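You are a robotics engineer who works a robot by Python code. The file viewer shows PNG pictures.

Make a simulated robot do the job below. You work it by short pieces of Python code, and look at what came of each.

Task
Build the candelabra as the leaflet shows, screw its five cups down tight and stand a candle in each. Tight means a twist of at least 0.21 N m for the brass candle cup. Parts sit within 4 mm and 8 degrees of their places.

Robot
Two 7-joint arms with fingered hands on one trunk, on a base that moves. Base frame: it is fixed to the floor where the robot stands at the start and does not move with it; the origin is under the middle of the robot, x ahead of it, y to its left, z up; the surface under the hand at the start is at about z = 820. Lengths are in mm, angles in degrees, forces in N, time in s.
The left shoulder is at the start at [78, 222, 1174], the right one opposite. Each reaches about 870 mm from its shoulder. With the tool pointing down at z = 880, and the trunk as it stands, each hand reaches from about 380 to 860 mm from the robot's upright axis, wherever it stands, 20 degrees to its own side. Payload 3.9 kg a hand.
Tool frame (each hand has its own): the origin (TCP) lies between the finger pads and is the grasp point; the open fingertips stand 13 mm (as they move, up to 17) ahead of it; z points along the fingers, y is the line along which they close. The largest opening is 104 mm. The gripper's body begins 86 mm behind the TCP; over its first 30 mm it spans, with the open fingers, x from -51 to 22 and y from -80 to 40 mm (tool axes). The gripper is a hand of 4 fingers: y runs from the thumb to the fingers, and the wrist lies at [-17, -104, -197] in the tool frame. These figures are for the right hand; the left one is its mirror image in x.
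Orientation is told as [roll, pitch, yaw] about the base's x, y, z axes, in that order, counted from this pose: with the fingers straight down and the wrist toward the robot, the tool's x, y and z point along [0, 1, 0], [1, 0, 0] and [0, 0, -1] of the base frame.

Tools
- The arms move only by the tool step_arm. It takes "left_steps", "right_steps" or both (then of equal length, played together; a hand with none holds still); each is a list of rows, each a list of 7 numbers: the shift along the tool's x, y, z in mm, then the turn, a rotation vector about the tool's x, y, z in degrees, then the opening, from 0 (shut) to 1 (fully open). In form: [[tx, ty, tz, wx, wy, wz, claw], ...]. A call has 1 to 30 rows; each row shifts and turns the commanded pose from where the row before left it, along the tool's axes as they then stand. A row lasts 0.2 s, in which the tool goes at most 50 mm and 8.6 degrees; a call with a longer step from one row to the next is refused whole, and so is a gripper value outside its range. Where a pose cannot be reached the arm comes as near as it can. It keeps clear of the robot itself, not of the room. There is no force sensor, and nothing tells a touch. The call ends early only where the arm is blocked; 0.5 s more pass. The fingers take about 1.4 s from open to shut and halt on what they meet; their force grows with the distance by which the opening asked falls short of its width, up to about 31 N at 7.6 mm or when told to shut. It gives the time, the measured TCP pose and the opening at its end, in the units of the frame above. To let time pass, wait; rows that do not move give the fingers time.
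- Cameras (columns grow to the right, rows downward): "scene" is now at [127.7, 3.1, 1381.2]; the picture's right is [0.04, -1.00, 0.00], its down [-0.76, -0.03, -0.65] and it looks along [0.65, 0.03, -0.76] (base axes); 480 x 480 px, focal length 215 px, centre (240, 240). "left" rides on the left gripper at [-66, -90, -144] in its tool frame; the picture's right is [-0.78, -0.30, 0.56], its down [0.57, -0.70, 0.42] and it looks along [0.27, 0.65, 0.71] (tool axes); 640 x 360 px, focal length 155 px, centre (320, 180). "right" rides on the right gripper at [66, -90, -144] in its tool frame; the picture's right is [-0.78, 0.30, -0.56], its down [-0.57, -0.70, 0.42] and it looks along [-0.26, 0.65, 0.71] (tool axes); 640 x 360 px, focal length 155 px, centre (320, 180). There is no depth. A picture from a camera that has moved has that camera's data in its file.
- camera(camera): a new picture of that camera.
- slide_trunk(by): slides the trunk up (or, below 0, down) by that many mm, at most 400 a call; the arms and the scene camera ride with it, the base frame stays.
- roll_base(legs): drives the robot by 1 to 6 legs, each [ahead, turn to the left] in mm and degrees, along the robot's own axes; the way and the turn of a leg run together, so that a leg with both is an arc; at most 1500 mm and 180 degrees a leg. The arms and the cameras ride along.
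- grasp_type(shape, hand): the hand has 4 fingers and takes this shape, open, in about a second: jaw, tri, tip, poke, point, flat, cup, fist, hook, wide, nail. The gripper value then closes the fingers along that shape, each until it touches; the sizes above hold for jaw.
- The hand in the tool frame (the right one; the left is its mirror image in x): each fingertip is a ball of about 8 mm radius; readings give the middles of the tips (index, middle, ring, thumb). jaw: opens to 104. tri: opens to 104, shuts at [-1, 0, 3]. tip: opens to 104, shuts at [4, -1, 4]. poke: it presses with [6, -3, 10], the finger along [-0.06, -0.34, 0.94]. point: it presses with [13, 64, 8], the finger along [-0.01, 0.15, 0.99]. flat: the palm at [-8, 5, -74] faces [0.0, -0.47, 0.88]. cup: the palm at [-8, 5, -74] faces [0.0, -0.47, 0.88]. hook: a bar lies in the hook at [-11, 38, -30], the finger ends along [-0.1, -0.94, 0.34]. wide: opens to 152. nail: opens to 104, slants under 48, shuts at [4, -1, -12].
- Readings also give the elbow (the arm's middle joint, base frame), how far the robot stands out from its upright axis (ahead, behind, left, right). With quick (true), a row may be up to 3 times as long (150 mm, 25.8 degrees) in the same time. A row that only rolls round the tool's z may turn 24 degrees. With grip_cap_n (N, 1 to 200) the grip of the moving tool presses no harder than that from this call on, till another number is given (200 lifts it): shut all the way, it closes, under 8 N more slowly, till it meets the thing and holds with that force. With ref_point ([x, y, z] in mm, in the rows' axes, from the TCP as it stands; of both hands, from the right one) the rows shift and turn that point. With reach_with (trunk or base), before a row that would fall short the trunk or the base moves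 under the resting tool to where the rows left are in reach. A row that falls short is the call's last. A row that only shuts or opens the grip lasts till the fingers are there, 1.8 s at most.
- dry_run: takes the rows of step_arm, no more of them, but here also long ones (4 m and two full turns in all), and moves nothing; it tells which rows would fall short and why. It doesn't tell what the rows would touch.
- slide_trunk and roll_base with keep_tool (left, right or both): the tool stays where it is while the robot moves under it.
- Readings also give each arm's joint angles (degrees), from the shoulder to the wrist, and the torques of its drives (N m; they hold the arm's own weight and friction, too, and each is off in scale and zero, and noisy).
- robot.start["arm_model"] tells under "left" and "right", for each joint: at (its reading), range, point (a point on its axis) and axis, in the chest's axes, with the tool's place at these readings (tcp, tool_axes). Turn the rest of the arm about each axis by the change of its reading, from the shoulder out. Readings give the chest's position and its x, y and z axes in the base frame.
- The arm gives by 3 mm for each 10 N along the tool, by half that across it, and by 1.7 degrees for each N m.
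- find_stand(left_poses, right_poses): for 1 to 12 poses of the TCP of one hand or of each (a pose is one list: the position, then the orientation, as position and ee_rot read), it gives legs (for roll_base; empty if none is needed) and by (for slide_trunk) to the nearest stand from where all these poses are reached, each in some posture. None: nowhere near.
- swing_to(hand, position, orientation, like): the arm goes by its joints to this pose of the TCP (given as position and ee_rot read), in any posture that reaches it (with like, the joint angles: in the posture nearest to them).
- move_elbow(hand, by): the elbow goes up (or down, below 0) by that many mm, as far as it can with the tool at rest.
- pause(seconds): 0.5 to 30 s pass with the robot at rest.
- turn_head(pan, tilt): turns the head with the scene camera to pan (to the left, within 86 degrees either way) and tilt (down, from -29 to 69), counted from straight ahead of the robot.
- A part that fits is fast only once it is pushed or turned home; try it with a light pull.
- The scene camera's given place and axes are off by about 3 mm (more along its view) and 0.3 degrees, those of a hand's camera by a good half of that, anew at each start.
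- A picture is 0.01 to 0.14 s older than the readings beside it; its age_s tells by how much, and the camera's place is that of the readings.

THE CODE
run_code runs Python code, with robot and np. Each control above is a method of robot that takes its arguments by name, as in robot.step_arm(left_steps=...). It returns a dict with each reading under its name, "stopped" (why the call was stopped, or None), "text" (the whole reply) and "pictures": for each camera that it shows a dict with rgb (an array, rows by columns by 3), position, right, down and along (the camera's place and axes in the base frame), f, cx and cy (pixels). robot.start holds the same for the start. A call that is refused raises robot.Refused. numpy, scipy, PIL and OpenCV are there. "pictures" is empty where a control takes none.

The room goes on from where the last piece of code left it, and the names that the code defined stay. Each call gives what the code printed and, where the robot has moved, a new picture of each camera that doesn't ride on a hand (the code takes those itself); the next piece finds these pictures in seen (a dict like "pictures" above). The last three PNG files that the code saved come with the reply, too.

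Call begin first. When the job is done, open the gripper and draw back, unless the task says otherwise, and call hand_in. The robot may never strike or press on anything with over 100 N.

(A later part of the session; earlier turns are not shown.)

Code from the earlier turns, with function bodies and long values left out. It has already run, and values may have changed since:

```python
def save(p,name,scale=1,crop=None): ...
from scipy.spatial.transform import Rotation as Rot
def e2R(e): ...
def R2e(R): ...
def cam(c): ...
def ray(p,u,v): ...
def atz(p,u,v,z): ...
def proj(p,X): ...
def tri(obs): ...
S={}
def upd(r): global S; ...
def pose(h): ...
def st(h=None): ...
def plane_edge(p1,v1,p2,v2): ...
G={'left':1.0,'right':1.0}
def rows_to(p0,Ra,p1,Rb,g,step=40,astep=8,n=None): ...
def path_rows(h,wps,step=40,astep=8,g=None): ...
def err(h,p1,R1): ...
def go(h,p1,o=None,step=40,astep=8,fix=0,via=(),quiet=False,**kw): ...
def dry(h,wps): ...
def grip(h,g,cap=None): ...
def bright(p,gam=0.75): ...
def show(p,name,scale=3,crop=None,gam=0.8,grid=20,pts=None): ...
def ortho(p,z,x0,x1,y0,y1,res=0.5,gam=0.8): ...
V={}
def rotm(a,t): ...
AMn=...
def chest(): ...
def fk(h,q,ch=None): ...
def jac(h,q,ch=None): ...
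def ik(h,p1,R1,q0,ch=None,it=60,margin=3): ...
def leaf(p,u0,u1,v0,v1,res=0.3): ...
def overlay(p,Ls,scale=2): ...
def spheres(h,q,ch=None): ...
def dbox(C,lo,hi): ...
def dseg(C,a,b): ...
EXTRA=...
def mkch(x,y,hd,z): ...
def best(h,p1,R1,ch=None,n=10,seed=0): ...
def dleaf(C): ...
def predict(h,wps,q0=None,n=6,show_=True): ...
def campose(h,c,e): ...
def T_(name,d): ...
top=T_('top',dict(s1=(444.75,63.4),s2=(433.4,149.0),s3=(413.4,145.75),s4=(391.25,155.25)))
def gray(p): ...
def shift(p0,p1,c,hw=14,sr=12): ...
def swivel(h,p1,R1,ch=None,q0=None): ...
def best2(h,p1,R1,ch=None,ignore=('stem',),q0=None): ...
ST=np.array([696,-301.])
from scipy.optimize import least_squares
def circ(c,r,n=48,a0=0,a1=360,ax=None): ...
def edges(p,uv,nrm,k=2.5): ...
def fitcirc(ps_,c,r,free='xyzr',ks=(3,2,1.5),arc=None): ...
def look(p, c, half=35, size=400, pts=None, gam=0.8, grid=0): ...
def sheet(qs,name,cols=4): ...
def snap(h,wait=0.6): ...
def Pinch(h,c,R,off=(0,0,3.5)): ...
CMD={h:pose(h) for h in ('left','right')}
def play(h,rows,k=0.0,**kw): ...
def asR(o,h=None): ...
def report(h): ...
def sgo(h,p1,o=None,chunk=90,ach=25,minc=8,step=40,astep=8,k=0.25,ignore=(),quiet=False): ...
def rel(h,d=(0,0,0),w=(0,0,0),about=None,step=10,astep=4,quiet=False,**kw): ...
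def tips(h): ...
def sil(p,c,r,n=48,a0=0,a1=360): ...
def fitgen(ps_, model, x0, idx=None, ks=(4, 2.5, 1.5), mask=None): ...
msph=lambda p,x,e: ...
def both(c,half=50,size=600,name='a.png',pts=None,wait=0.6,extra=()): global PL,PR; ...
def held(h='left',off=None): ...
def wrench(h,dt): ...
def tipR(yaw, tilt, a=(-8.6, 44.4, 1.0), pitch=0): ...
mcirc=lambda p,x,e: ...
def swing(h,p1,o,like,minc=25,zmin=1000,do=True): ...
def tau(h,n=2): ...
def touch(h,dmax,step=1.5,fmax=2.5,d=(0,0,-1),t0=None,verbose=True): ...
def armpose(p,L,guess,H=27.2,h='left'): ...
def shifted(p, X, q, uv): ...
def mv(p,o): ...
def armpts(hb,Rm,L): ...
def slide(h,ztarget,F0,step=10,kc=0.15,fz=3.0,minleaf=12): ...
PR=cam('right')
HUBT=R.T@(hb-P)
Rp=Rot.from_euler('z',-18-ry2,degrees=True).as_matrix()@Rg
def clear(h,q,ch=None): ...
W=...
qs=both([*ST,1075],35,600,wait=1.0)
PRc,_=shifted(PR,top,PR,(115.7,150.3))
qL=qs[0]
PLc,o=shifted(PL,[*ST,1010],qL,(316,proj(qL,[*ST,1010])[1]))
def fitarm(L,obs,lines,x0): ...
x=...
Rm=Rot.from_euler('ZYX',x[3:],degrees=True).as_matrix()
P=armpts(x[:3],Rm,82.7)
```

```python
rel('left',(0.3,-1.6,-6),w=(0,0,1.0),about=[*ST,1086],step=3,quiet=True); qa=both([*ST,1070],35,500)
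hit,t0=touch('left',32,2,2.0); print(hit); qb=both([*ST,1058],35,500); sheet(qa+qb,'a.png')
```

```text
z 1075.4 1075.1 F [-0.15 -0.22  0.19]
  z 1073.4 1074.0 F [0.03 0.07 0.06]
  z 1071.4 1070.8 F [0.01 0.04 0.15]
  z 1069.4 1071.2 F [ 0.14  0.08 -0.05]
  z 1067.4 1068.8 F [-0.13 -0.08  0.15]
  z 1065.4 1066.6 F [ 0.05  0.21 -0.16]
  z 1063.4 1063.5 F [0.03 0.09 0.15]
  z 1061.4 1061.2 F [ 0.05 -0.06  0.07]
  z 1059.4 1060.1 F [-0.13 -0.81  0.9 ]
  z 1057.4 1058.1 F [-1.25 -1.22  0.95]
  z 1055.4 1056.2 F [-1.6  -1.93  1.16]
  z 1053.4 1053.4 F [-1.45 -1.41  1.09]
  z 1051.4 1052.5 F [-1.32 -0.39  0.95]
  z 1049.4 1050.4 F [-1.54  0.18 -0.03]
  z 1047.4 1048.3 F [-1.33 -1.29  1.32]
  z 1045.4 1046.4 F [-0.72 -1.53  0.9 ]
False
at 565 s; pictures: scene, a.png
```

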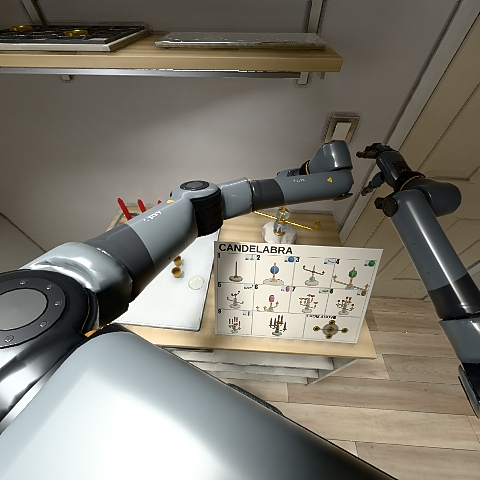

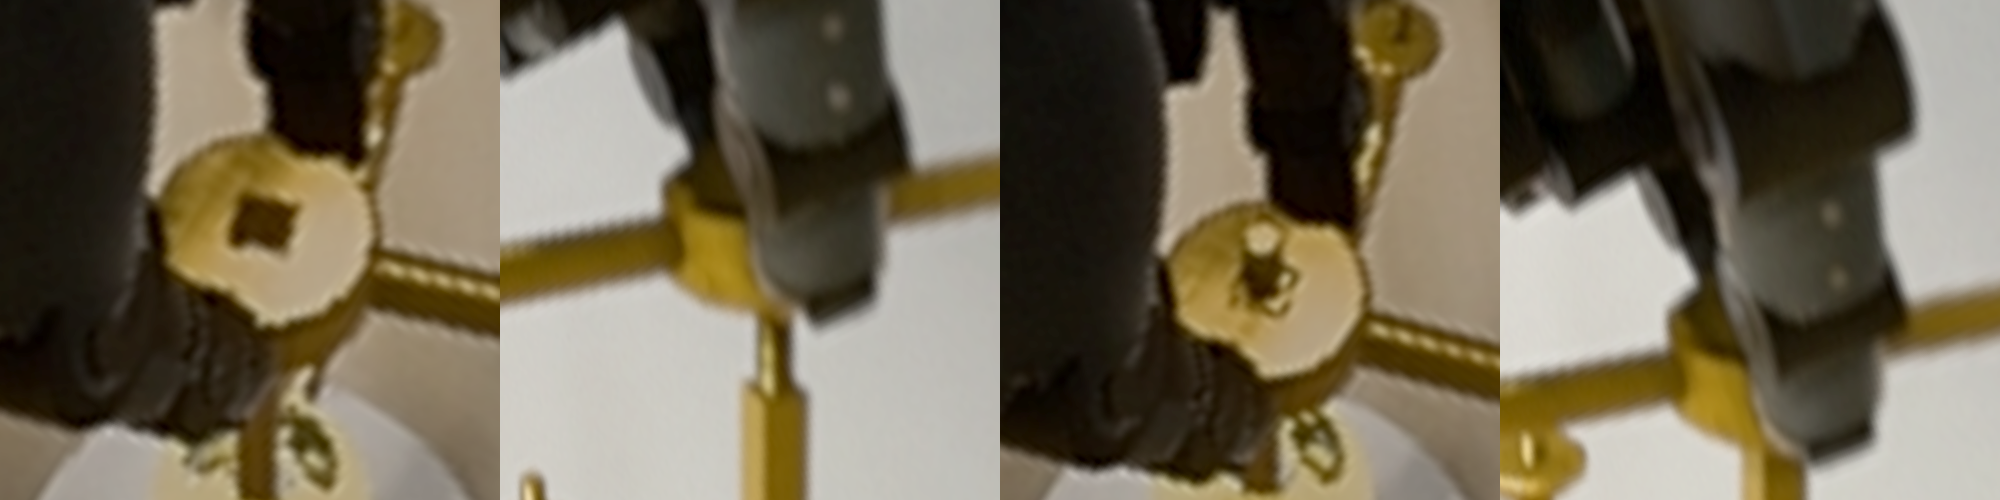

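```python
F=slide('left',995,(-1.1,-1.3,0.9),step=10,kc=0.12,fz=3.5)
if F[2]<3.5: hit,t0=touch('left',18,1.5,3.5)
qb=both([*ST,1000],80,600); report('left')
```

```text
z [ 694.5 -300.9 1035.4] [ 694.  -299.7 1035.5] F [-1.76 -1.45  1.5 ] leaf 70
  z [ 694.3 -301.1 1025.4] [ 693.2 -300.2 1025.1] F [-1.75 -0.32  0.01] leaf 63
  z [ 694.1 -301.1 1015.4] [ 694.6 -300.2 1016.6] F [-1.03  0.43 -0.45] leaf 56
  z [ 693.9 -301.1 1005.4] [ 693.  -300.  1006.3] F [ 0.43 -0.91  1.42] leaf 50
  z [ 694.  -301.2  995.4] [ 693.6 -299.2  995. ] F [-1.58 -0.42  0.66] leaf 44
  z [ 693.8 -301.2  995. ] [ 693.3 -299.   995. ] F [ 0.89 -0.66  0.31] leaf 44
  z 993.5 994.3 F [0.41 0.86 0.01]
  z 992.0 992.4 F [0.75 0.01 0.34]
  z 990.5 989.2 F [ 0.67  0.77 -0.07]
  z 989.0 988.9 F [ 0.89 -0.15  0.64]
  z 987.5 986.4 F [-1.26  0.68 -0.1 ]
  z 986.0 985.6 F [ 0.31 -0.25  0.69]
  z 984.5 984.6 F [ 0.9  -0.34  0.81]
  z 983.0 982.8 F [1.23 0.86 1.08]
  z 981.5 982.5 F [ 1.01 -0.31  4.16]
left cmd [ 693.79 -301.24  981.5 ] [-17.97   2.22  74.52] cmd-meas [ 0.49 -1.34 -1.  ] [0.24 0.17 0.01] w 20.8 q [  68.   18.  -69.   54.   38. -100.  150.] {'leaf': (34, 1), 'stem': (1, 4)}
at 589 s; pictures: scene, a.png
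```

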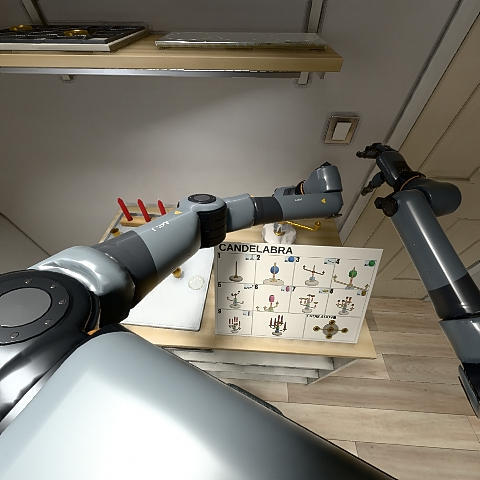

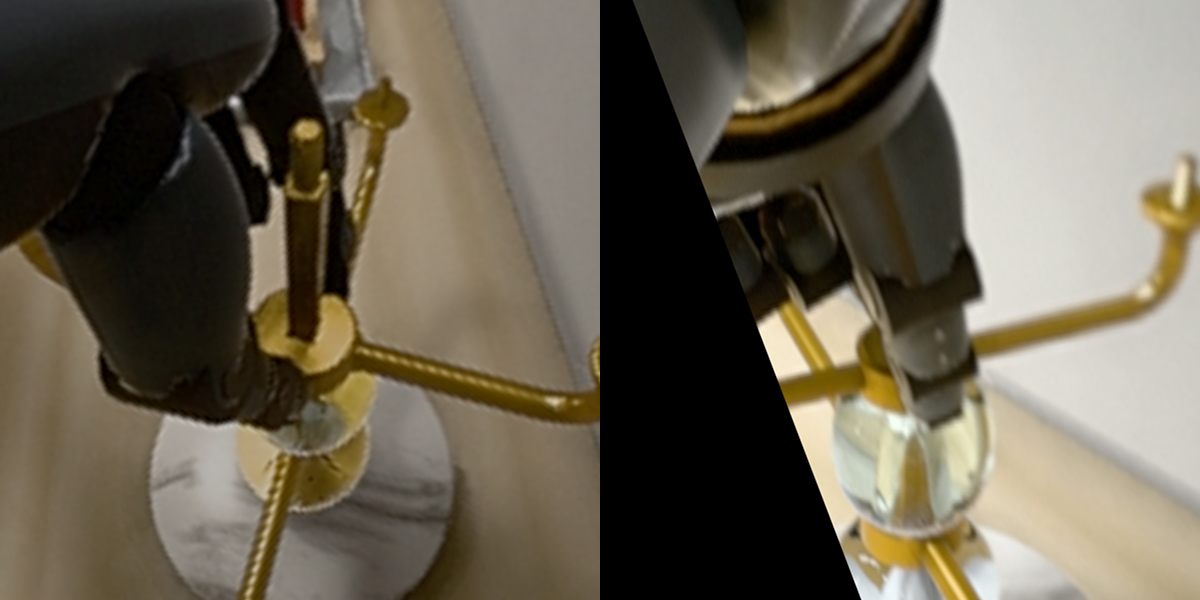

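```python
rel('left',(0,0,1.5),quiet=True); grip('left',0.25,cap=8); grip('left',0.45)
p,R=CMD['left']; rel('left',-R[:,2]*105,step=15)
EXTRA['arms']+=[((774,-329,978),(774,-329,1026),13),((618,-273,978),(618,-273,1026),13),((774,-329,978),(618,-273,978),5)]
sgo('left',[660,-180,1100],[-10,0,20],quiet=True); V['c4']=snap('left'); PR=cam('right')
upd(robot.grasp_type(shape='tri',hand='left')); G['left']=1
sgo('left',[640,-60,1090],[0,0,0]); upd(robot.move_elbow(hand='left',by=-70))
sgo('left',[590,300,1020],[0,0,10],quiet=True)
sgo('left',[580,440,950],[0,0,10]); V['p1']=snap('left')
sgo('left',[560,410,945],[-10,0,30]); V['p2']=snap('left')
PK=np.array([540,378,859.])
def barrel(c,r,H,rt): return np.vstack([circ(c,r,36),circ(np.array(c)+[0,0,H/2],rt,24),circ(np.array(c)-[0,0,H/2],rt,24)])
sheet([look(V['c4'],[*ST,970],150,600),look(PR,[*ST,970],150,600)],'a.png',2)
sheet([look(V[k],PK,45,450,barrel(PK,18,64,12)) for k in ('p1','p2','l6','l5')],'b.png')
```

```text
left w 25.7 [[-8.6, 19.0, 3.9], [11.0, -2.5, -56.9], [29.4, -4.6, -64.2], [-0.8, -21.2, 3.2]]
left w 46.7 [[-10.2, 29.8, 4.2], [11.4, -3.2, -46.9], [30.3, -6.7, -55.4], [0.0, -32.2, 2.8]]
left cmd [ 663.6  -288.86 1082.8 ] [-17.97   2.22  74.52] cmd-meas [-1.   -2.26 -0.9 ] [0.11 0.1  0.01] w 46.6 q [  70.   27.  -62.   74.   41. -115.  152.] {}
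left cmd [ 639.72  -59.55 1089.75] [-0.   -0.02 -0.02] cmd-meas [ 0.82 -1.35  0.75] [0.   0.07 0.07] w 100.8 q [ 46.  89. -54. 122.  51. -66.  77.] {}
left cmd [579.32 439.93 950.3 ] [-0.02 -0.02 10.  ] cmd-meas [ 2.02  0.23 -0.9 ] [0.06 0.09 0.  ] w 100.8 q [ 14. 108. -83.  75.  38.  16.  89.] {}
left cmd [560.02 410.1  944.35] [-9.97  0.05 29.92] cmd-meas [-0.08 -0.3   1.95] [ 0.01 -0.17  0.23] w 100.8 q [-42. 118. -22.  88. 128.   4.  30.] {}
at 614 s; pictures: scene, a.png, b.png
```

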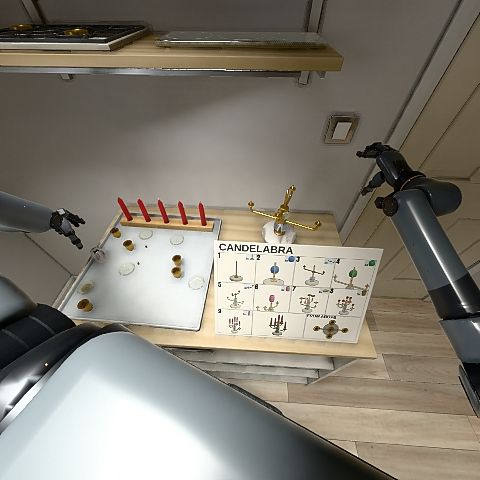

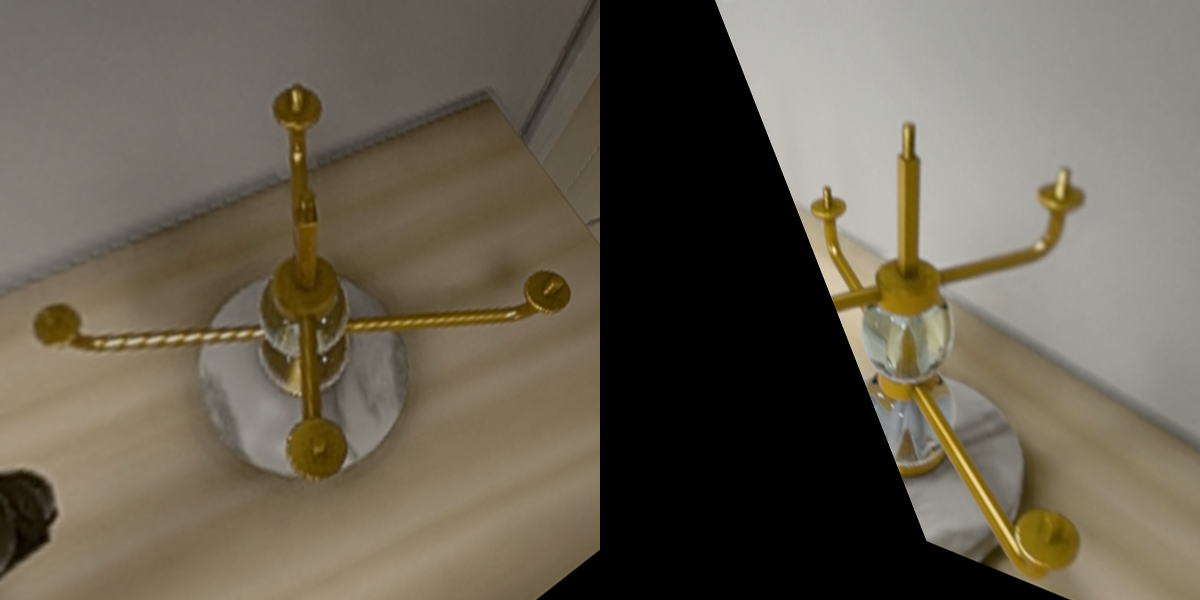

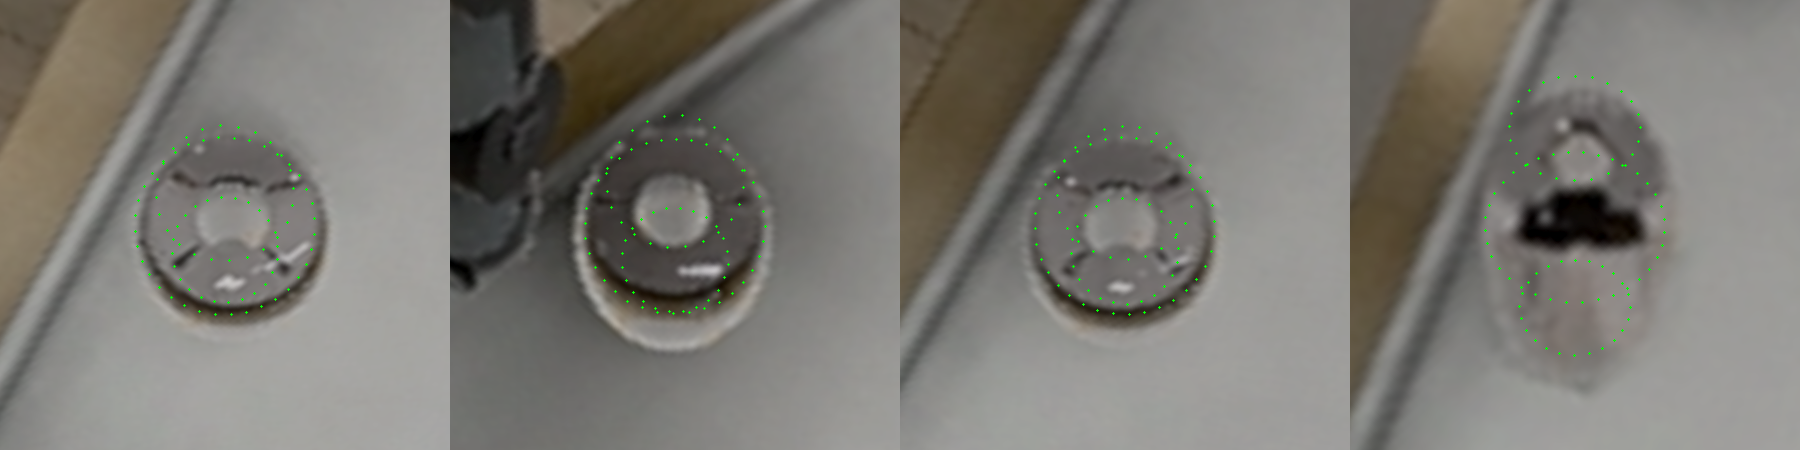

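```python
qq=[look(V[k],PK,45,450) for k in ('p1','p2','l6','l5')]
X,e=tri([(q,*uv) for q,uv in zip(qq,[(233,232),(224,238),(222,237),(229,240)])]);print(X,e)
print([atz(q,*uv,859) for q,uv in zip(qq,[(233,232),(224,238),(222,237),(229,240)])])
sgo('left',[540,360,1060],[0,0,20],quiet=True)
swing('left',[530,360,1040],(0,0,20),[-30,50,20,115,50,-65,20])
```

```text
[538.91 376.85 855.58] [array([-5.29,  3.16]), array([ 0.37, -1.36]), array([ 5.53, -1.68]), array([0.03, 0.04])]
[array([539.43, 375.94, 859.  ]), array([538.16, 376.05, 859.  ]), array([537.56, 377.41, 859.  ]), array([536.76, 376.28, 859.  ])]
swing True [-38.  53.  43. 111.  50. -67.  28.] {'leaf': (171, 5), 'shelf': (140, 3), 'wall': (217, 4), 'table': (143, 4), 'rack': (96, 4), 'stem': (409, 4), 'arms': (304, 4), 'other': (323, 0)} [530.   121.55 937.44] [ 600.1   360.   1058.99]
Traceback (most recent call last):
  File "code75", line 6, in <module>
    swing('left',[530,360,1040],(0,0,20),[-30,50,20,115,50,-65,20])
    ~~~~~^^^^^^^^^^^^^^^^^^^^^^^^^^^^^^^^^^^^^^^^^^^^^^^^^^^^^^^^^^
  File "code43", line 9, in swing
    if not ok or min(v[0] for v in w.values())<minc or P[:,2].min()<zmin: raise RuntimeError('swing unsafe')
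                                                                          ^^^^^^^^^^^^^^^^^^^^^^^^^^^^^^^^^^
RuntimeError: swing unsafe
at 616 s; pictures: scene
```

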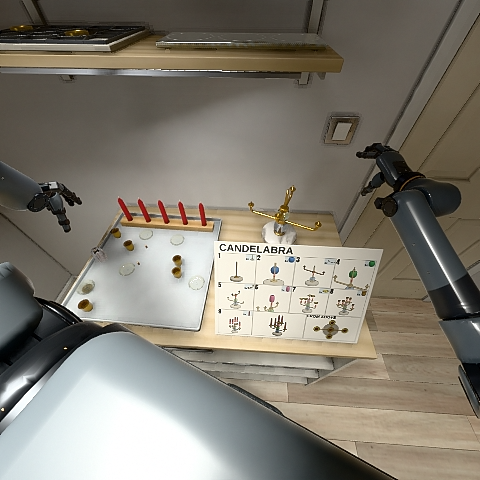

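```python
def swangle(h,q):
    P=fk(h,q)[2];u=P[5]-P[1];u/=np.linalg.norm(u);e=P[3]-P[1];e-=u*(e@u);dn=np.array([0,0,-1.]);dn-=u*(dn@u);dn/=np.linalg.norm(dn)
    out=np.cross(u,dn)*(1 if h=='left' else -1)
    return np.degrees(np.arctan2(e@out,e@dn))   # 0 = elbow down, 90 = out to its side, 180 = up
def setsw(h,target,stepdeg=22):
    p1,R1=CMD[h]
    for it in range(12):
        q=np.array(S[h+'_joint angles'],float);q,_=ik(h,p1,R1,q,margin=1);a=swangle(h,q)%360
        if abs(a-target)<6: break
        q0=q.copy()
        for j in range(30):
            J=jac(h,q)[0];J[:3]/=300;nv=np.linalg.svd(J)[2][-1];a=swangle(h,q)%360
            if (swangle(h,q+nv)%360-a)*(target-a)<0: nv=-nv
            q2,ok=ik(h,p1,R1,q+nv*3,it=10,margin=4)
            if not ok or np.abs(q2-q0).max()>stepdeg or abs(a-target)<2: break
            q=q2
        if np.abs(q-q0).max()<3: break
        c=clear(h,q)
        if min(v[0] for v in c.values())<15: print('setsw stop',c); break
        upd(robot.swing_to(hand=h,position=[float(v) for v in p1],orientation=[float(v) for v in R2e(R1)],like=[float(v) for v in q]))
    print('swivel',round(swangle(h,S[h+'_joint angles']),1),np.array(S[h+'_joint angles']).round(0))
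st('left'); print(swangle('left',S['left_joint angles']),swangle('left',[64,54,-56,85,78,-49,41]),swangle('left',[60,41,-79,63,85,-23,31]),swangle('left',AMn['left']['at']),swangle('right',S['right_joint angles']))
setsw('left',85); report('left')
```

```text
left [ 540.3  359.2 1058.5] [-0.2  0.2 20.3] w 100.8 q [-14.6 144.1 -51.6 111.9 114.8   6.1  42.1] el [ 243.1  181.6 1505.5]
t 616.1 chest [-23.4, -159.2, 1291.0] base [-27.9, -158.1, -21.4]
173.6297224539184 78.81201384390576 95.43769357300327 59.02570241265237 37.10552472729895
swivel 170.8 [-10. 143. -51. 110. 135.   1.  20.]
left cmd [ 540.08  359.8  1059.62] [-0.05  0.05 20.08] cmd-meas [ 0.58 -0.5   1.12] [ 0.06 -0.03 -0.22] w 100.8 q [-10. 143. -51. 110. 135.   1.  20.] {}
at 618 s; pictures: scene
```

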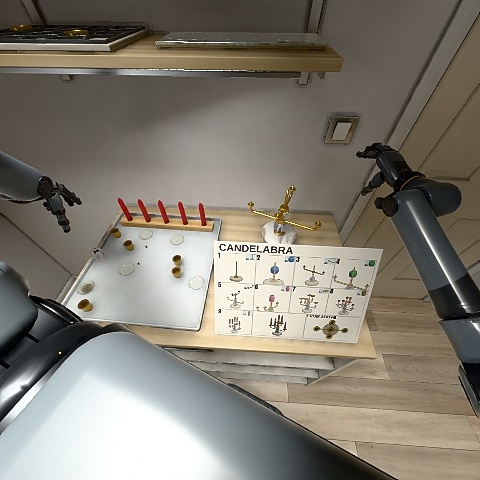

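```python
def chain(h,p1,R1,q,target):
    q,ok=ik(h,p1,R1,np.array(q,float));out=[q]
    for j in range(150):
        J=jac(h,q)[0];J[:3]/=300;nv=np.linalg.svd(J)[2][-1];a=swangle(h,q)%360
        if (swangle(h,q+nv)%360-a)*(target-a)<0: nv=-nv
        q,ok=ik(h,p1,R1,q+nv*4,it=10,margin=3)
        if not ok or abs(a-target)<1.5: break
        out.append(q)
    return out
ch_=chain('left',*CMD['left'],[-38,53,43,111,50,-67,28],175)
q0=np.array(S['left_joint angles'])
for q in ch_[::5]+ch_[-1:]:
    P=np.array([fk('left',q0+(q-q0)*t)[0] for t in np.linspace(0,1,11)])
    print(round(swangle('left',q)),q.round(0),np.linalg.norm(P-CMD['left'][0],axis=1).max().round(0),P[:,2].min().round(0))
```

```text
63 [-37.  56.  44. 110.  52. -69.  28.] 268.0 950.0
78 [-49.  64.  45. 110.  58. -60.  35.] 258.0 938.0
92 [-63.  72.  48. 110.  62. -50.  41.] 251.0 929.0
92 [-63.  72.  48. 110.  62. -50.  41.] 251.0 929.0
92 [-63.  72.  48. 110.  62. -50.  41.] 251.0 929.0
92 [-63.  72.  48. 110.  62. -50.  41.] 251.0 929.0
92 [-63.  72.  48. 110.  62. -50.  41.] 251.0 929.0
92 [-63.  72.  48. 110.  62. -50.  41.] 251.0 929.0
92 [-63.  72.  48. 110.  62. -50.  41.] 251.0 929.0
92 [-63.  72.  48. 110.  62. -50.  41.] 251.0 929.0
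92 [-63.  72.  48. 110.  62. -50.  41.] 251.0 929.0
92 [-63.  72.  48. 110.  62. -50.  41.] 251.0 929.0
92 [-63.  72.  48. 110.  62. -50.  41.] 251.0 929.0
92 [-63.  72.  48. 110.  62. -50.  41.] 251.0 929.0
92 [-63.  72.  48. 110.  62. -50.  41.] 251.0 929.0
92 [-63.  72.  48. 110.  62. -50.  41.] 251.0 929.0
92 [-63.  72.  48. 110.  62. -50.  41.] 251.0 929.0
92 [-63.  72.  48. 110.  62. -50.  41.] 251.0 929.0
92 [-63.  72.  48. 110.  62. -50.  41.] 251.0 929.0
92 [-63.  72.  48. 110.  62. -50.  41.] 251.0 929.0
92 [-63.  72.  48. 110.  62. -50.  41.] 251.0 929.0
92 [-63.  72.  48. 110.  62. -50.  41.] 251.0 929.0
92 [-63.  72.  48. 110.  62. -50.  41.] 251.0 929.0
92 [-63.  72.  48. 110.  62. -50.  41.] 251.0 929.0
92 [-63.  72.  48. 110.  62. -50.  41.] 251.0 929.0
92 [-63.  72.  48. 110.  62. -50.  41.] 251.0 929.0
92 [-63.  72.  48. 110.  62. -50.  41.] 251.0 929.0
92 [-63.  72.  48. 110.  62. -50.  41.] 251.0 929.0
92 [-63.  72.  48. 110.  62. -50.  41.] 251.0 929.0
92 [-63.  72.  48. 110.  62. -50.  41.] 251.0 929.0
92 [-63.  72.  48. 110.  62. -50.  41.] 251.0 929.0
92 [-63.  72.  48. 110.  62. -50.  41.] 251.0 929.0
at 618 s; pictures: none, as the robot has not moved
```

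```python
print(dry('left',[([560,100,1090],[0,0,0])]))
sgo('left',[560,100,1090],[0,0,0]); print(swangle('left',S['left_joint angles']))
q0=np.array(S['left_joint angles'])
ch_=chain('left',*CMD['left'],[-10,70,10,130,50,-75,45],swangle('left',q0)%360)
for q in ch_[:60:6]+ch_[-1:]:
    P=np.array([fk('left',q0+(q-q0)*t)[0] for t in np.linspace(0,1,11)])
    print(round(swangle('left',q)),q.round(0),np.linalg.norm(P-CMD['left'][0],axis=1).max().round(0),P[:,2].min().round(0))
```

```text
left hand would fall short: row 1 (row 1: joint 2, 5 at its end (1 is at the shoulder); short by 218.0 mm and 17.0 degrees; another posture of the arm reaches the last pose; with reach_with the robot looks for a place from which the rows are in reach)
left fingertips at the last pose, as now bent (base frame): [[619.0, 87.0, 1088.0], [619.0, 110.0, 1087.0], [553.0, 129.0, 1145.0], [500.0, 100.0, 1090.0]]
HALT before [ 546.72  273.2  1069.75] False {} [-12. 146. -45. 112. 159.  -1.  -1.]
Traceback (most recent call last):
  File "code78", line 3, in <module>
    sgo('left',[560,100,1090],[0,0,0]); print(swangle('left',S['left_joint angles']))
    ~~~^^^^^^^^^^^^^^^^^^^^^^^^^^^^^^^
  File "code32", line 28, in sgo
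    if bad or not ok: print('HALT before',pn,ok,bad,q.round(0)); raise RuntimeError('halt')
                                                                 ^^^^^^^^^^^^^^^^^^^^^^^^^^
RuntimeError: halt
at 618 s; pictures: scene
```

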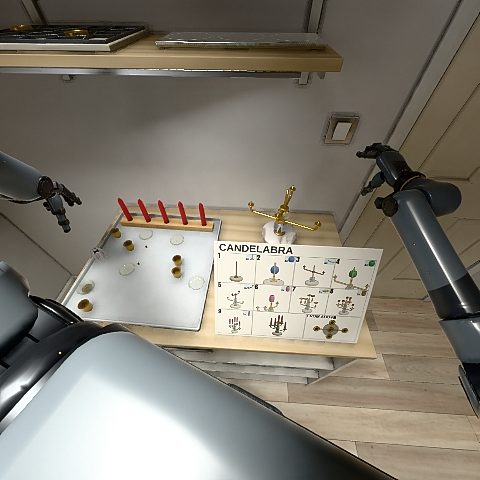

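```python
def jpath(h,qg,zmin=1010,minc=35,n=12,tries=400,do=True):
    q0=np.array(S[h+'_joint angles'],float);rs=np.random.RandomState(1);rng=AMn[h]['rng'];T=np.linspace(0,1,n+1)[:,None]
    mk=lambda b:q0+(qg-q0)*T+4*T*(1-T)*b
    def cost(b):
        Q=mk(b);c=np.sum(np.maximum(0,rng[:,0]+2-Q[1:-1])+np.maximum(0,Q[1:-1]-rng[:,1]+2))*10;pa_,pb_=fk(h,q0)[0],fk(h,qg)[0]
        for t,q in zip(T[1:-1,0],Q[1:-1]):
            p=fk(h,q)[0];c+=max(0,zmin-p[2])*3+np.linalg.norm(p-pa_-(pb_-pa_)*t)*0.1
        return c
    b=np.zeros(7);cb=cost(b)
    for i in range(tries):
        b2=b+rs.randn(7)*(8 if i<tries/2 else 3);c=cost(b2)
        if c<cb: b,cb=b2,c
    Q=mk(b);P=np.array([fk(h,q)[0] for q in Q]);m=min(min(v[0] for v in clear(h,q).values()) for q in Q);print('jpath',P.min(0),P.max(0),m)
    if m<minc or P[:,2].min()<zmin-10: raise RuntimeError('unsafe')
    if do:
        for q in Q[2::2]:
            p,R,_,_=fk(h,q); upd(robot.swing_to(hand=h,position=[float(v) for v in p],orientation=[float(v) for v in R2e(R)],like=[float(v) for v in q]))
        CMD[h]=(p,R); report(h)
qg,ok=ik('left',np.array([530,360,1050.]),e2R((0,0,20)),[-30,45,35,112,48,-72,22]); print(qg,ok,swangle('left',qg))
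jpath('left',qg)
```

```text
[-31.63  48.7   44.93 111.05  46.8  -73.79  23.03] True 54.11436016589485
jpath [ 529.88  351.32 1034.42] [ 540.11  371.11 1065.53] 57
left cmd [ 529.59  360.88 1049.77] [ 0.02 -0.   20.01] cmd-meas [ 0.69 -1.22  0.57] [-0.02  0.1   0.11] w 100.8 q [-32.  49.  45. 111.  47. -74.  23.] {}
at 625 s; pictures: scene
```

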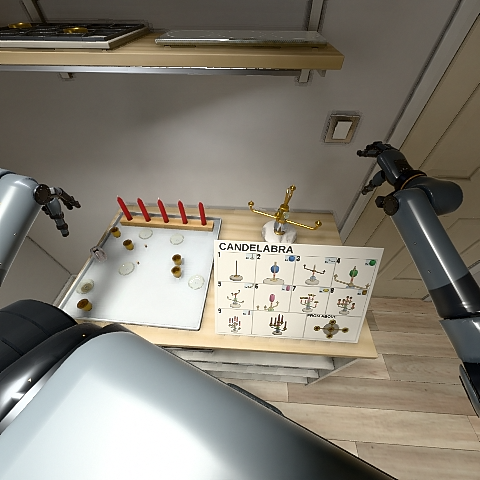

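```python
PK=np.array([538.5,376.5,860.]); Rg=e2R((0,0,20)); pg=Pinch('left',PK,Rg,(0.5,0,4.0))
grip('left',0.62,cap=12)
sgo('left',pg+[0,0,70],Rg,quiet=True); sgo('left',pg+[0,0,35],Rg,step=12,k=0.4,quiet=True); V['p3']=snap('left'); rel('left',(0,0,-35),step=8); V['p4']=snap('left')
sheet([look(V[k],PK,55,600,[barrel(PK-[0,0,1],19,63,12),tips('left')]) for k in ('p3','p4')],'a.png',2)
```

```text
left w 64.7 [[-10.2, 39.6, 3.9], [11.3, 39.7, 3.0], [30.0, -7.0, -54.8], [0.3, -41.4, 3.0]]
left cmd [538.69 376.22 864.  ] [-0.    0.   19.92] cmd-meas [-0.51  0.62  0.4 ] [ 0.16 -0.15 -0.08] w 66.5 q [-24.  40.  29.  91.  36. -51.  17.] {}
at 633 s; pictures: scene, a.png
```

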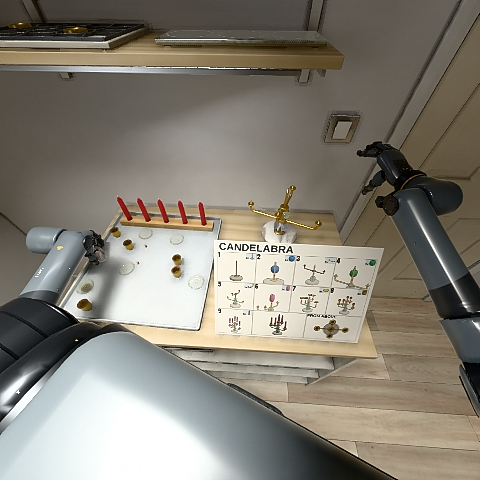

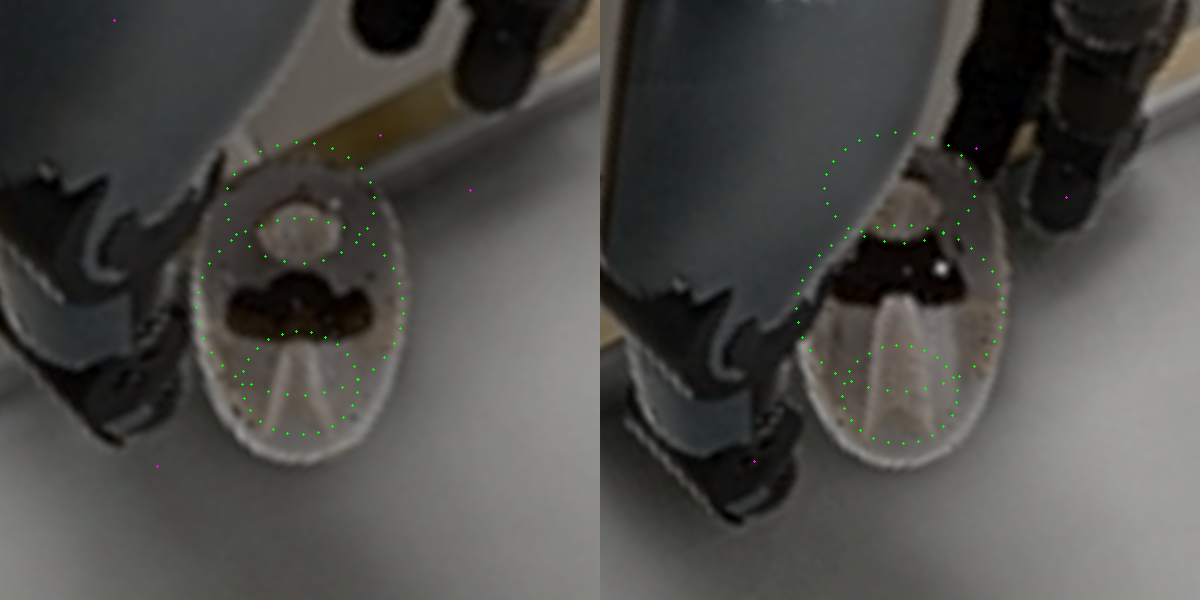

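```python
rel('left',(-0.3,0,-3),quiet=True); zpick=CMD['left'][0][2]
grip('left',0.42); grip('left',0.0,cap=14); V['p5']=snap('left')
rel('left',(0,0,30),step=8); V['p6']=snap('left',1); print(S['left_fingertips'])
sheet([look(V[k],PK+[0,0,dz],55,500,barrel(PK+[0,0,dz-3.5],19,59,12)) for k,dz in (('p5',0),('p6',30))],'b.png',2)
OFF=np.array([0.3,-0.3,4.3])
sgo('left',[540,340,1000],[0,0,15],quiet=True,step=30); sgo('left',[580,50,1080],[0,0,0],quiet=True,step=30); sgo('left',[650,-170,1105],[0,0,-20],step=30)
Rp=e2R((0,0,-25))
sgo('left',Pinch('left',[*ST,1062+30+8],Rp,OFF),Rp,step=20)
qs=both([*ST,1075],50,700,pts=lambda p:[barrel(held(),19,59,12),top])
```

```text
left w 43.3 [[-9.3, 29.1, 4.3], [10.8, 29.2, 3.6], [30.0, -7.0, -54.8], [-0.8, -30.1, 2.2]]
left w 32.8 [[-8.8, 24.5, 4.0], [11.1, 20.6, 2.8], [30.0, -7.0, -54.8], [-0.7, -27.8, 2.2]]
left cmd [538.38 376.22 891.  ] [ 0.    0.   19.92] cmd-meas [0.28 0.32 0.5 ] [0.   0.   0.02] w 28.9 q [-26.  41.  31.  94.  37. -55.  18.] {}
[[-8.7, 20.7, 4.1], [11.0, 20.0, 3.3], [30.1, -3.7, -63.2], [0.3, -26.3, 3.1]]
left cmd [ 649.87 -169.9  1104.75] [ -0.03   0.   -20.  ] cmd-meas [ 0.37 -0.3   0.75] [ 0.07 -0.03  0.  ] w 28.6 q [ 36.  49. -24. 110.  39. -87.  42.] {'shelf': (26, 3)}
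left cmd [ 696.03 -301.72 1104.08] [ -0.05  -0.05 -24.93] cmd-meas [0.33 0.98 0.68] [ 0.2   0.07 -0.22] w 28.3 q [ 56.  33. -37.  84.  36. -80.  40.] {'shelf': (22, 3)}
at 652 s; pictures: scene, b.png, a.png
```

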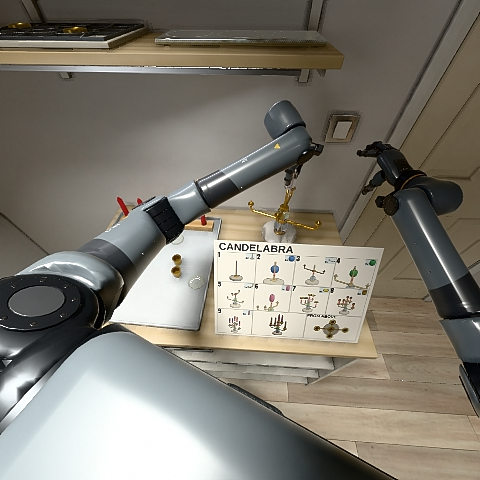

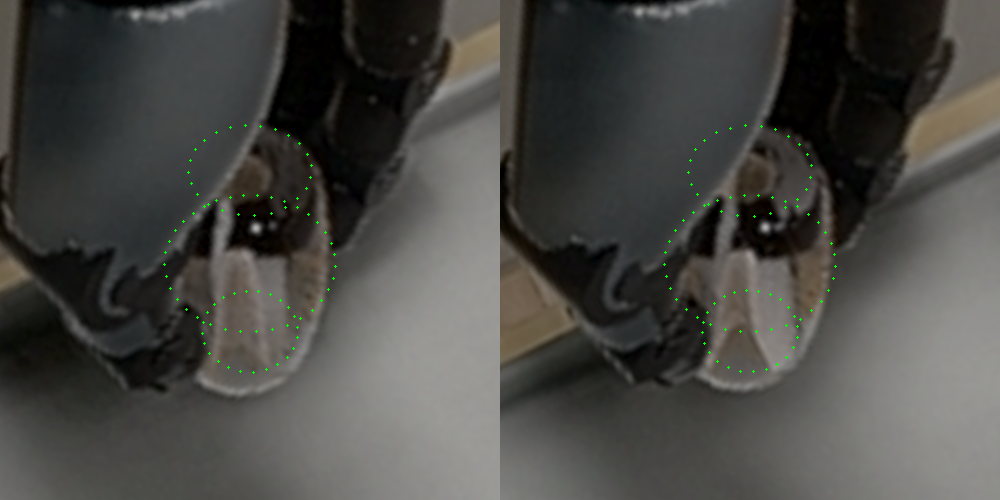

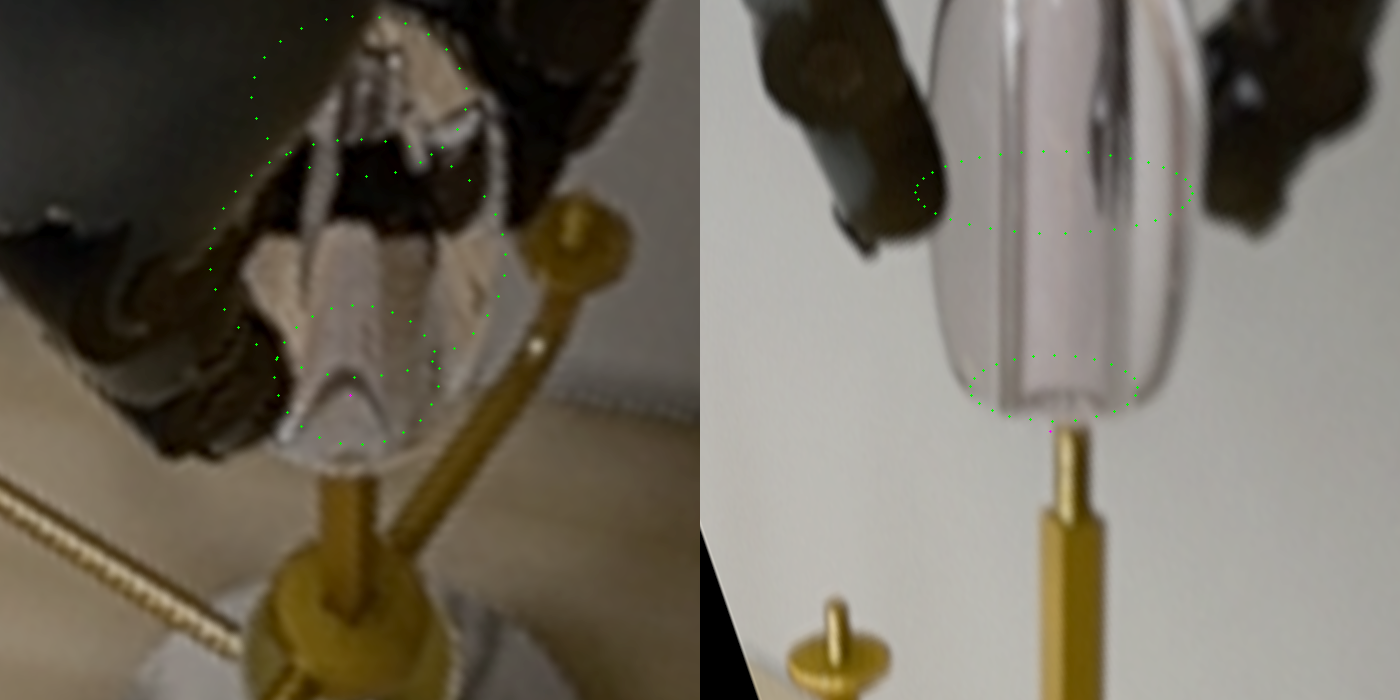

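```python
rel('left',(2.0,0.7,-2),quiet=True)
F=slide('left',1072,(0,0,0),step=5,kc=0.1,fz=2.5)
if F[2]<2.5: F=slide('left',1028,F,step=12,kc=0.1)
if F[2]<2.5: hit,t0=touch('left',14,1.5,3.0)
qb=both([*ST,1020],60,600)
```

```text
z [ 698.  -301.  1097.1] [ 698.8 -302.2 1098.3] F [-0.38  0.   -0.11] leaf 63
  z [ 698.  -301.  1092.1] [ 698.1 -300.3 1092.9] F [-0.29 -0.14  0.12] leaf 63
  z [ 698.  -301.  1087.1] [ 698.6 -299.4 1088. ] F [-0.14 -0.05  0.24] leaf 60
  z [ 698.  -301.  1082.1] [ 698.9 -300.7 1082.7] F [-0.24 -0.03  0.09] leaf 57
  z [ 698.  -301.  1077.1] [ 697.6 -299.6 1077. ] F [-0.09 -1.08  0.25] leaf 53
  z [ 698.  -301.1 1072.1] [ 698.9 -299.7 1073. ] F [-0.09 -1.2   0.72] leaf 51
  z [ 698.  -301.2 1072. ] [ 698.6 -300.1 1073.2] F [ 1.08 -0.99  0.19] leaf 51
  z [ 698.1 -301.3 1060. ] [ 698.9 -301.5 1061.8] F [ 1.25 -1.54  0.27] leaf 44
  z [ 698.2 -301.5 1048. ] [ 698.4 -301.7 1050.1] F [-0.4  -0.66 -0.32] leaf 36
  z [ 698.2 -301.5 1036. ] [ 699.4 -301.8 1037.3] F [ 0.38 -0.24 -0.44] leaf 29
  z [ 698.2 -301.5 1028. ] [ 698.9 -302.  1028.4] F [ 0.69  0.12 -0.21] leaf 24
  z 1026.5 1027.3 F [-0.09  0.05  0.23]
  z 1025.0 1026.4 F [-0.29 -1.63  0.91]
  z 1023.5 1024.6 F [-0.14 -0.13 -0.03]
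  z 1022.0 1022.6 F [-0.2  -0.88  0.38]
  z 1020.5 1021.5 F [-0.72 -0.48  1.38]
  z 1019.0 1022.5 F [ 0.92 -0.04  4.11]
at 678 s; pictures: scene, a.png
```

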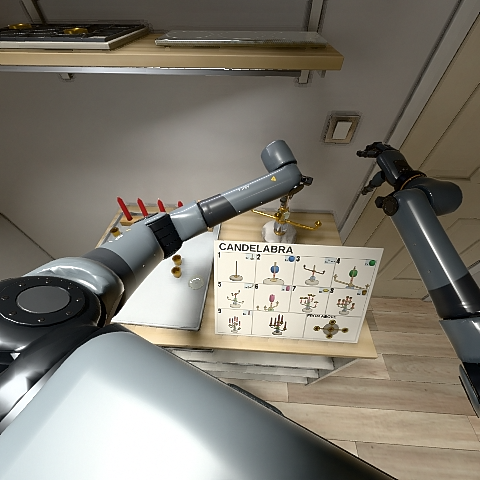

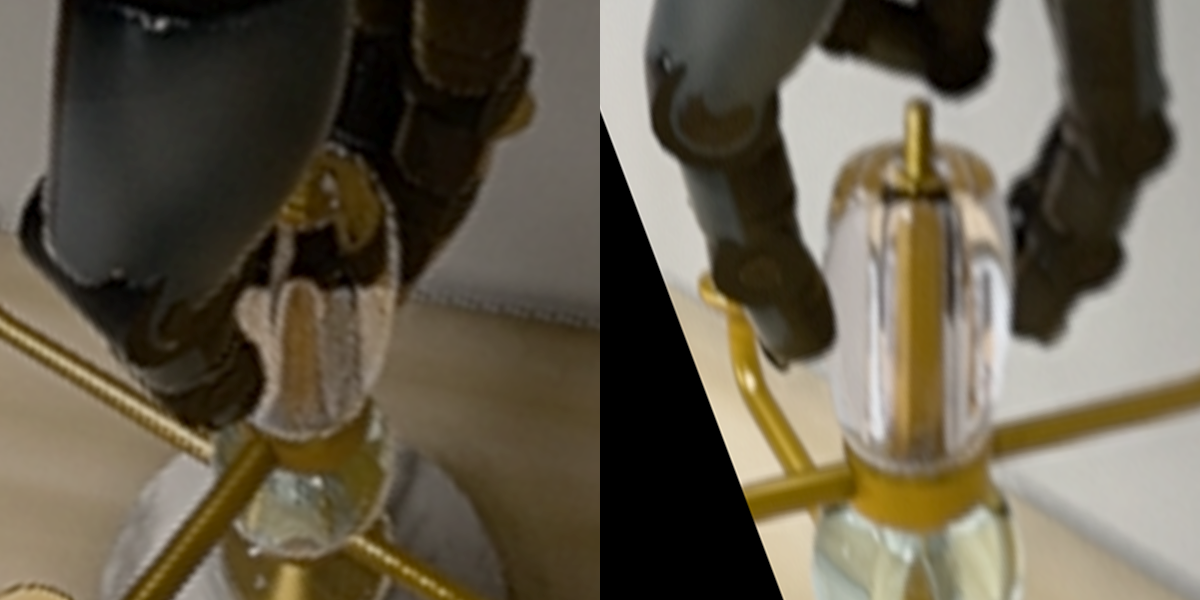

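```python
rel('left',(0,0,2),quiet=True); grip('left',0.55); rel('left',(0,0,75),step=20,quiet=True)
EXTRA['stem']=[((*ST,850),(*ST,1045),20),((*ST,1045),(*ST,1062),5)]
upd(robot.move_elbow(hand='left',by=50))
sgo('left',[700,-200,1085],[0,0,-20]); V['t1']=snap('left')
sgo('left',[780,-120,1030],[0,0,-20]); V['t2']=snap('left')
sgo('left',[760,-240,1085],[0,0,-10]); V['t3']=snap('left')
sgo('left',[690,-340,1095],[0,0,-15]); V['t4']=snap('left')
STUD={'L':np.array([742,-181.5,953.5]),'R':np.array([650,-421,953.5]),'F':np.array([773.5,-330,1012.4]),'N':np.array([618.5,-272,1012.4]),'C':np.array([*ST,1048.5])}
sheet([look(V[k],STUD[s],25,300,np.vstack([circ(STUD[s],12,24),STUD[s]+[0,0,13.5]])) for k in ('t1','t2','t3','t4') for s in 'LRFNC'],'a.png',5)
```

```text
left w 57.5 [[-9.5, 36.6, 5.3], [11.1, 36.2, 4.1], [29.7, -7.9, -53.7], [0.9, -37.1, 3.0]]
left cmd [ 700.25 -199.63 1085.32] [ -0.12  -0.   -20.  ] cmd-meas [-0.75 -1.13 -0.98] [ 0.35 -0.13  0.  ] w 57.5 q [ 53.  58. -48.  97.  49. -70.  50.] {'shelf': (38, 3)}
left cmd [ 779.75 -120.08 1030.22] [  0.02   0.   -20.  ] cmd-meas [ 0.75  0.22 -0.68] [-0.07  0.03 -0.  ] w 57.5 q [ 51.  56. -47.  78.  54. -58.  33.] {}
left cmd [ 759.82 -240.   1084.8 ] [ 0.05 -0.05 -9.92] cmd-meas [0.52 0.   0.6 ] [-0.12  0.17 -0.23] w 57.5 q [ 63.  43. -52.  75.  43. -72.  54.] {}
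left cmd [ 690.4  -339.92 1095.1 ] [ -0.    -0.08 -15.  ] cmd-meas [-1.2  -0.22 -0.3 ] [ 0.06  0.22 -0.  ] w 57.5 q [ 66.  35. -55.  80.  41. -78.  60.] {'shelf': (28, 3)}
at 693 s; pictures: scene, a.png
```

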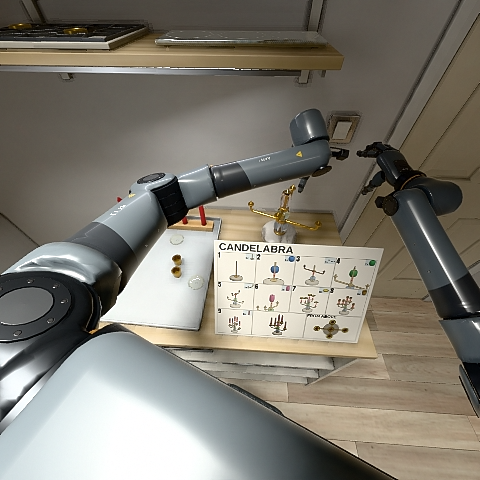

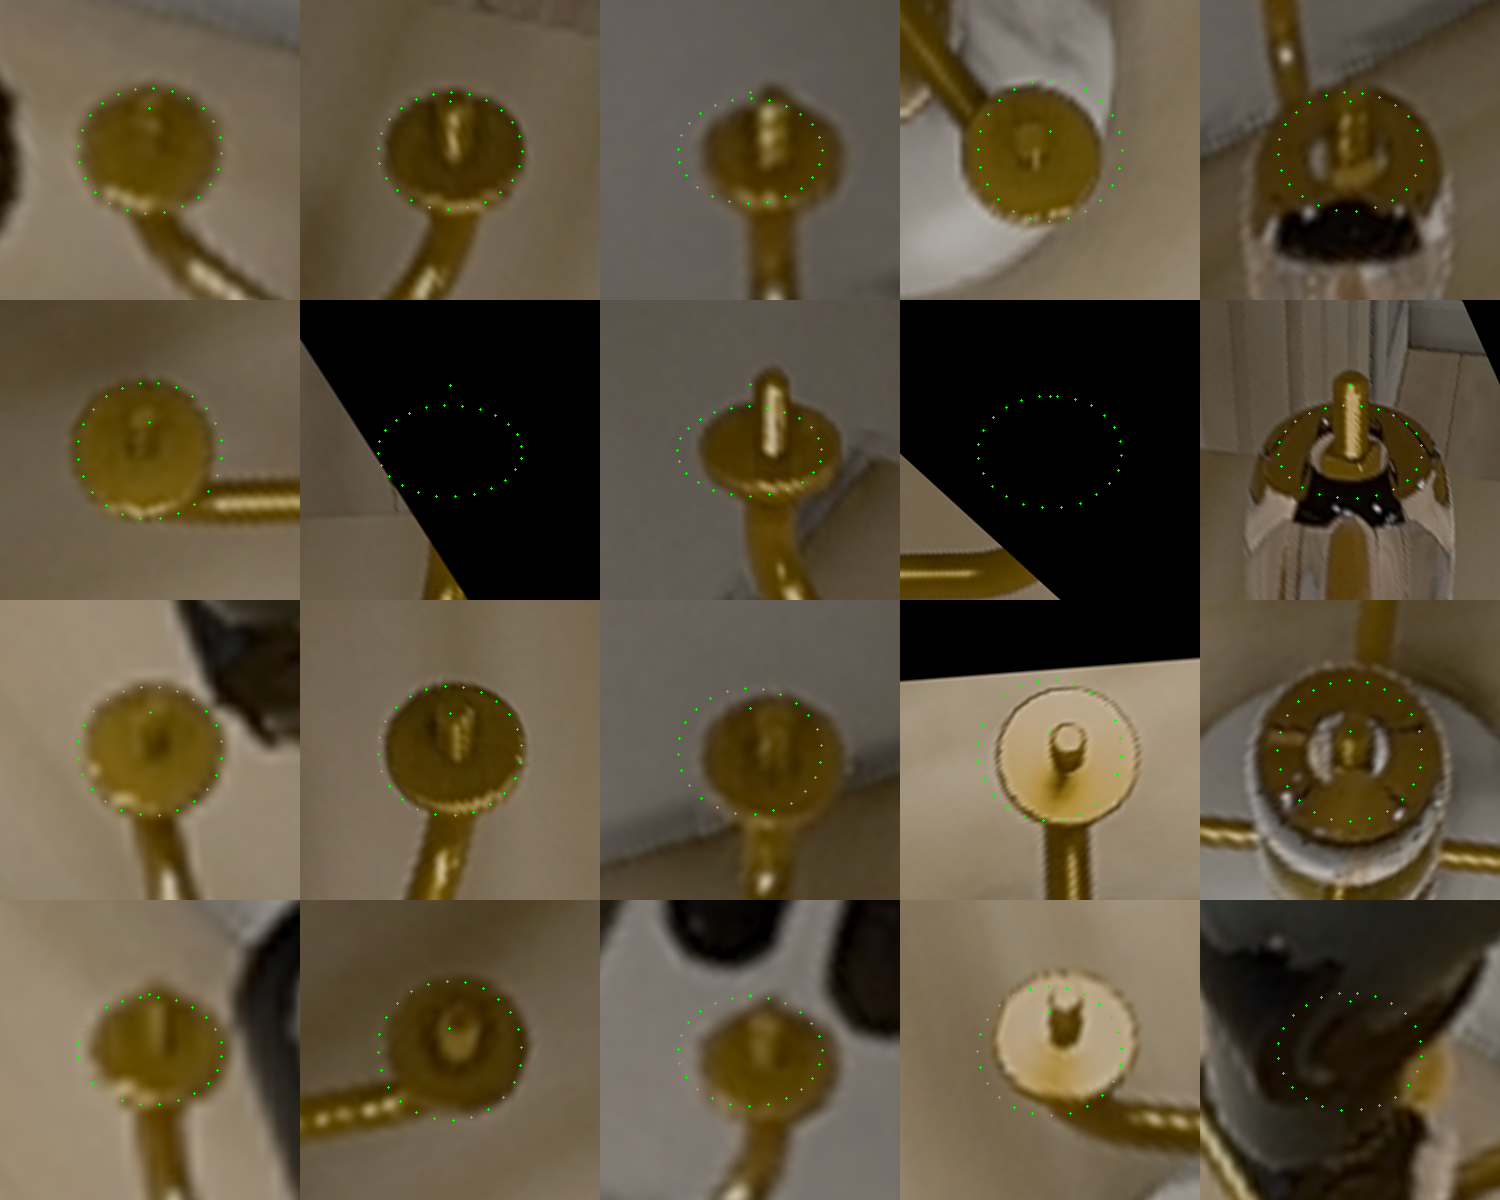

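```python
for s,ks,g in [('L',('t1','t2','t3','t4'),(742,-181.5,953)),('R',('t1','t3','t4'),(650,-422,953)),('F',('t1','t2','t3','t4'),(771.5,-333,1012)),('N',('t1','t3','t4'),(620,-269.5,1012))]:
    x=fitgen([V[k] for k in ks],mcirc,[*g,11.7],ks=(4,2.5,1.5)); print(s,x); STUD[s]=x[:3]
print((STUD['L']+STUD['R'])/2,(STUD['F']+STUD['N'])/2,[np.degrees(np.arctan2(*(STUD[a]-STUD[b])[1::-1])) for a,b in ('LR','FN')])
sgo('left',[660,-170,1100],[0,0,-10],quiet=True); setsw('left',50)
sgo('left',[620,60,1050],[0,0,0],quiet=True); setsw('left',55)
sgo('left',[660,160,900],[0,0,10]); V['n1']=snap('left')
sgo('left',[620,120,880],[0,-20,10]); V['n2']=snap('left')
PA=np.array([641.5,114.3,830])
sheet([look(V[k],PA,40,500,[circ(PA+[0,0,7],27.5),circ(PA,3.7,12)]) for k in ('n1','n2','h8','a1')],'a.png')
```

```text
L [ 743.97 -180.95  951.24   12.02]
R [ 649.46 -422.1   953.56   11.6 ]
F [ 771.55 -333.52 1012.54   11.66]
N [ 620.92 -269.96 1013.23   11.29]
[ 696.72 -301.52  952.4 ] [ 696.24 -301.74 1012.88] [np.float64(68.60018285671786), np.float64(-22.879654952593278)]
swivel 49.7 [ 38.  46. -26. 107.  32. -90.  51.]
swivel 56.1 [ -3.  58.   5. 121.  37. -80.  43.]
left cmd [660.1  160.1  900.45] [0.03 0.05 9.97] cmd-meas [-0.3  -0.3  -1.35] [-0.05 -0.16  0.08] w 57.5 q [ -5.  51.  -1.  95.  27. -59.  42.] {'rack': (15, 4)}
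left cmd [619.85 119.68 880.15] [  0.05 -19.98  10.  ] cmd-meas [ 0.45  0.98 -0.45] [-0.13 -0.1  -0.05] w 57.5 q [-18.  33.  -1. 103. -14. -41.  57.] {}
at 704 s; pictures: scene, a.png
```

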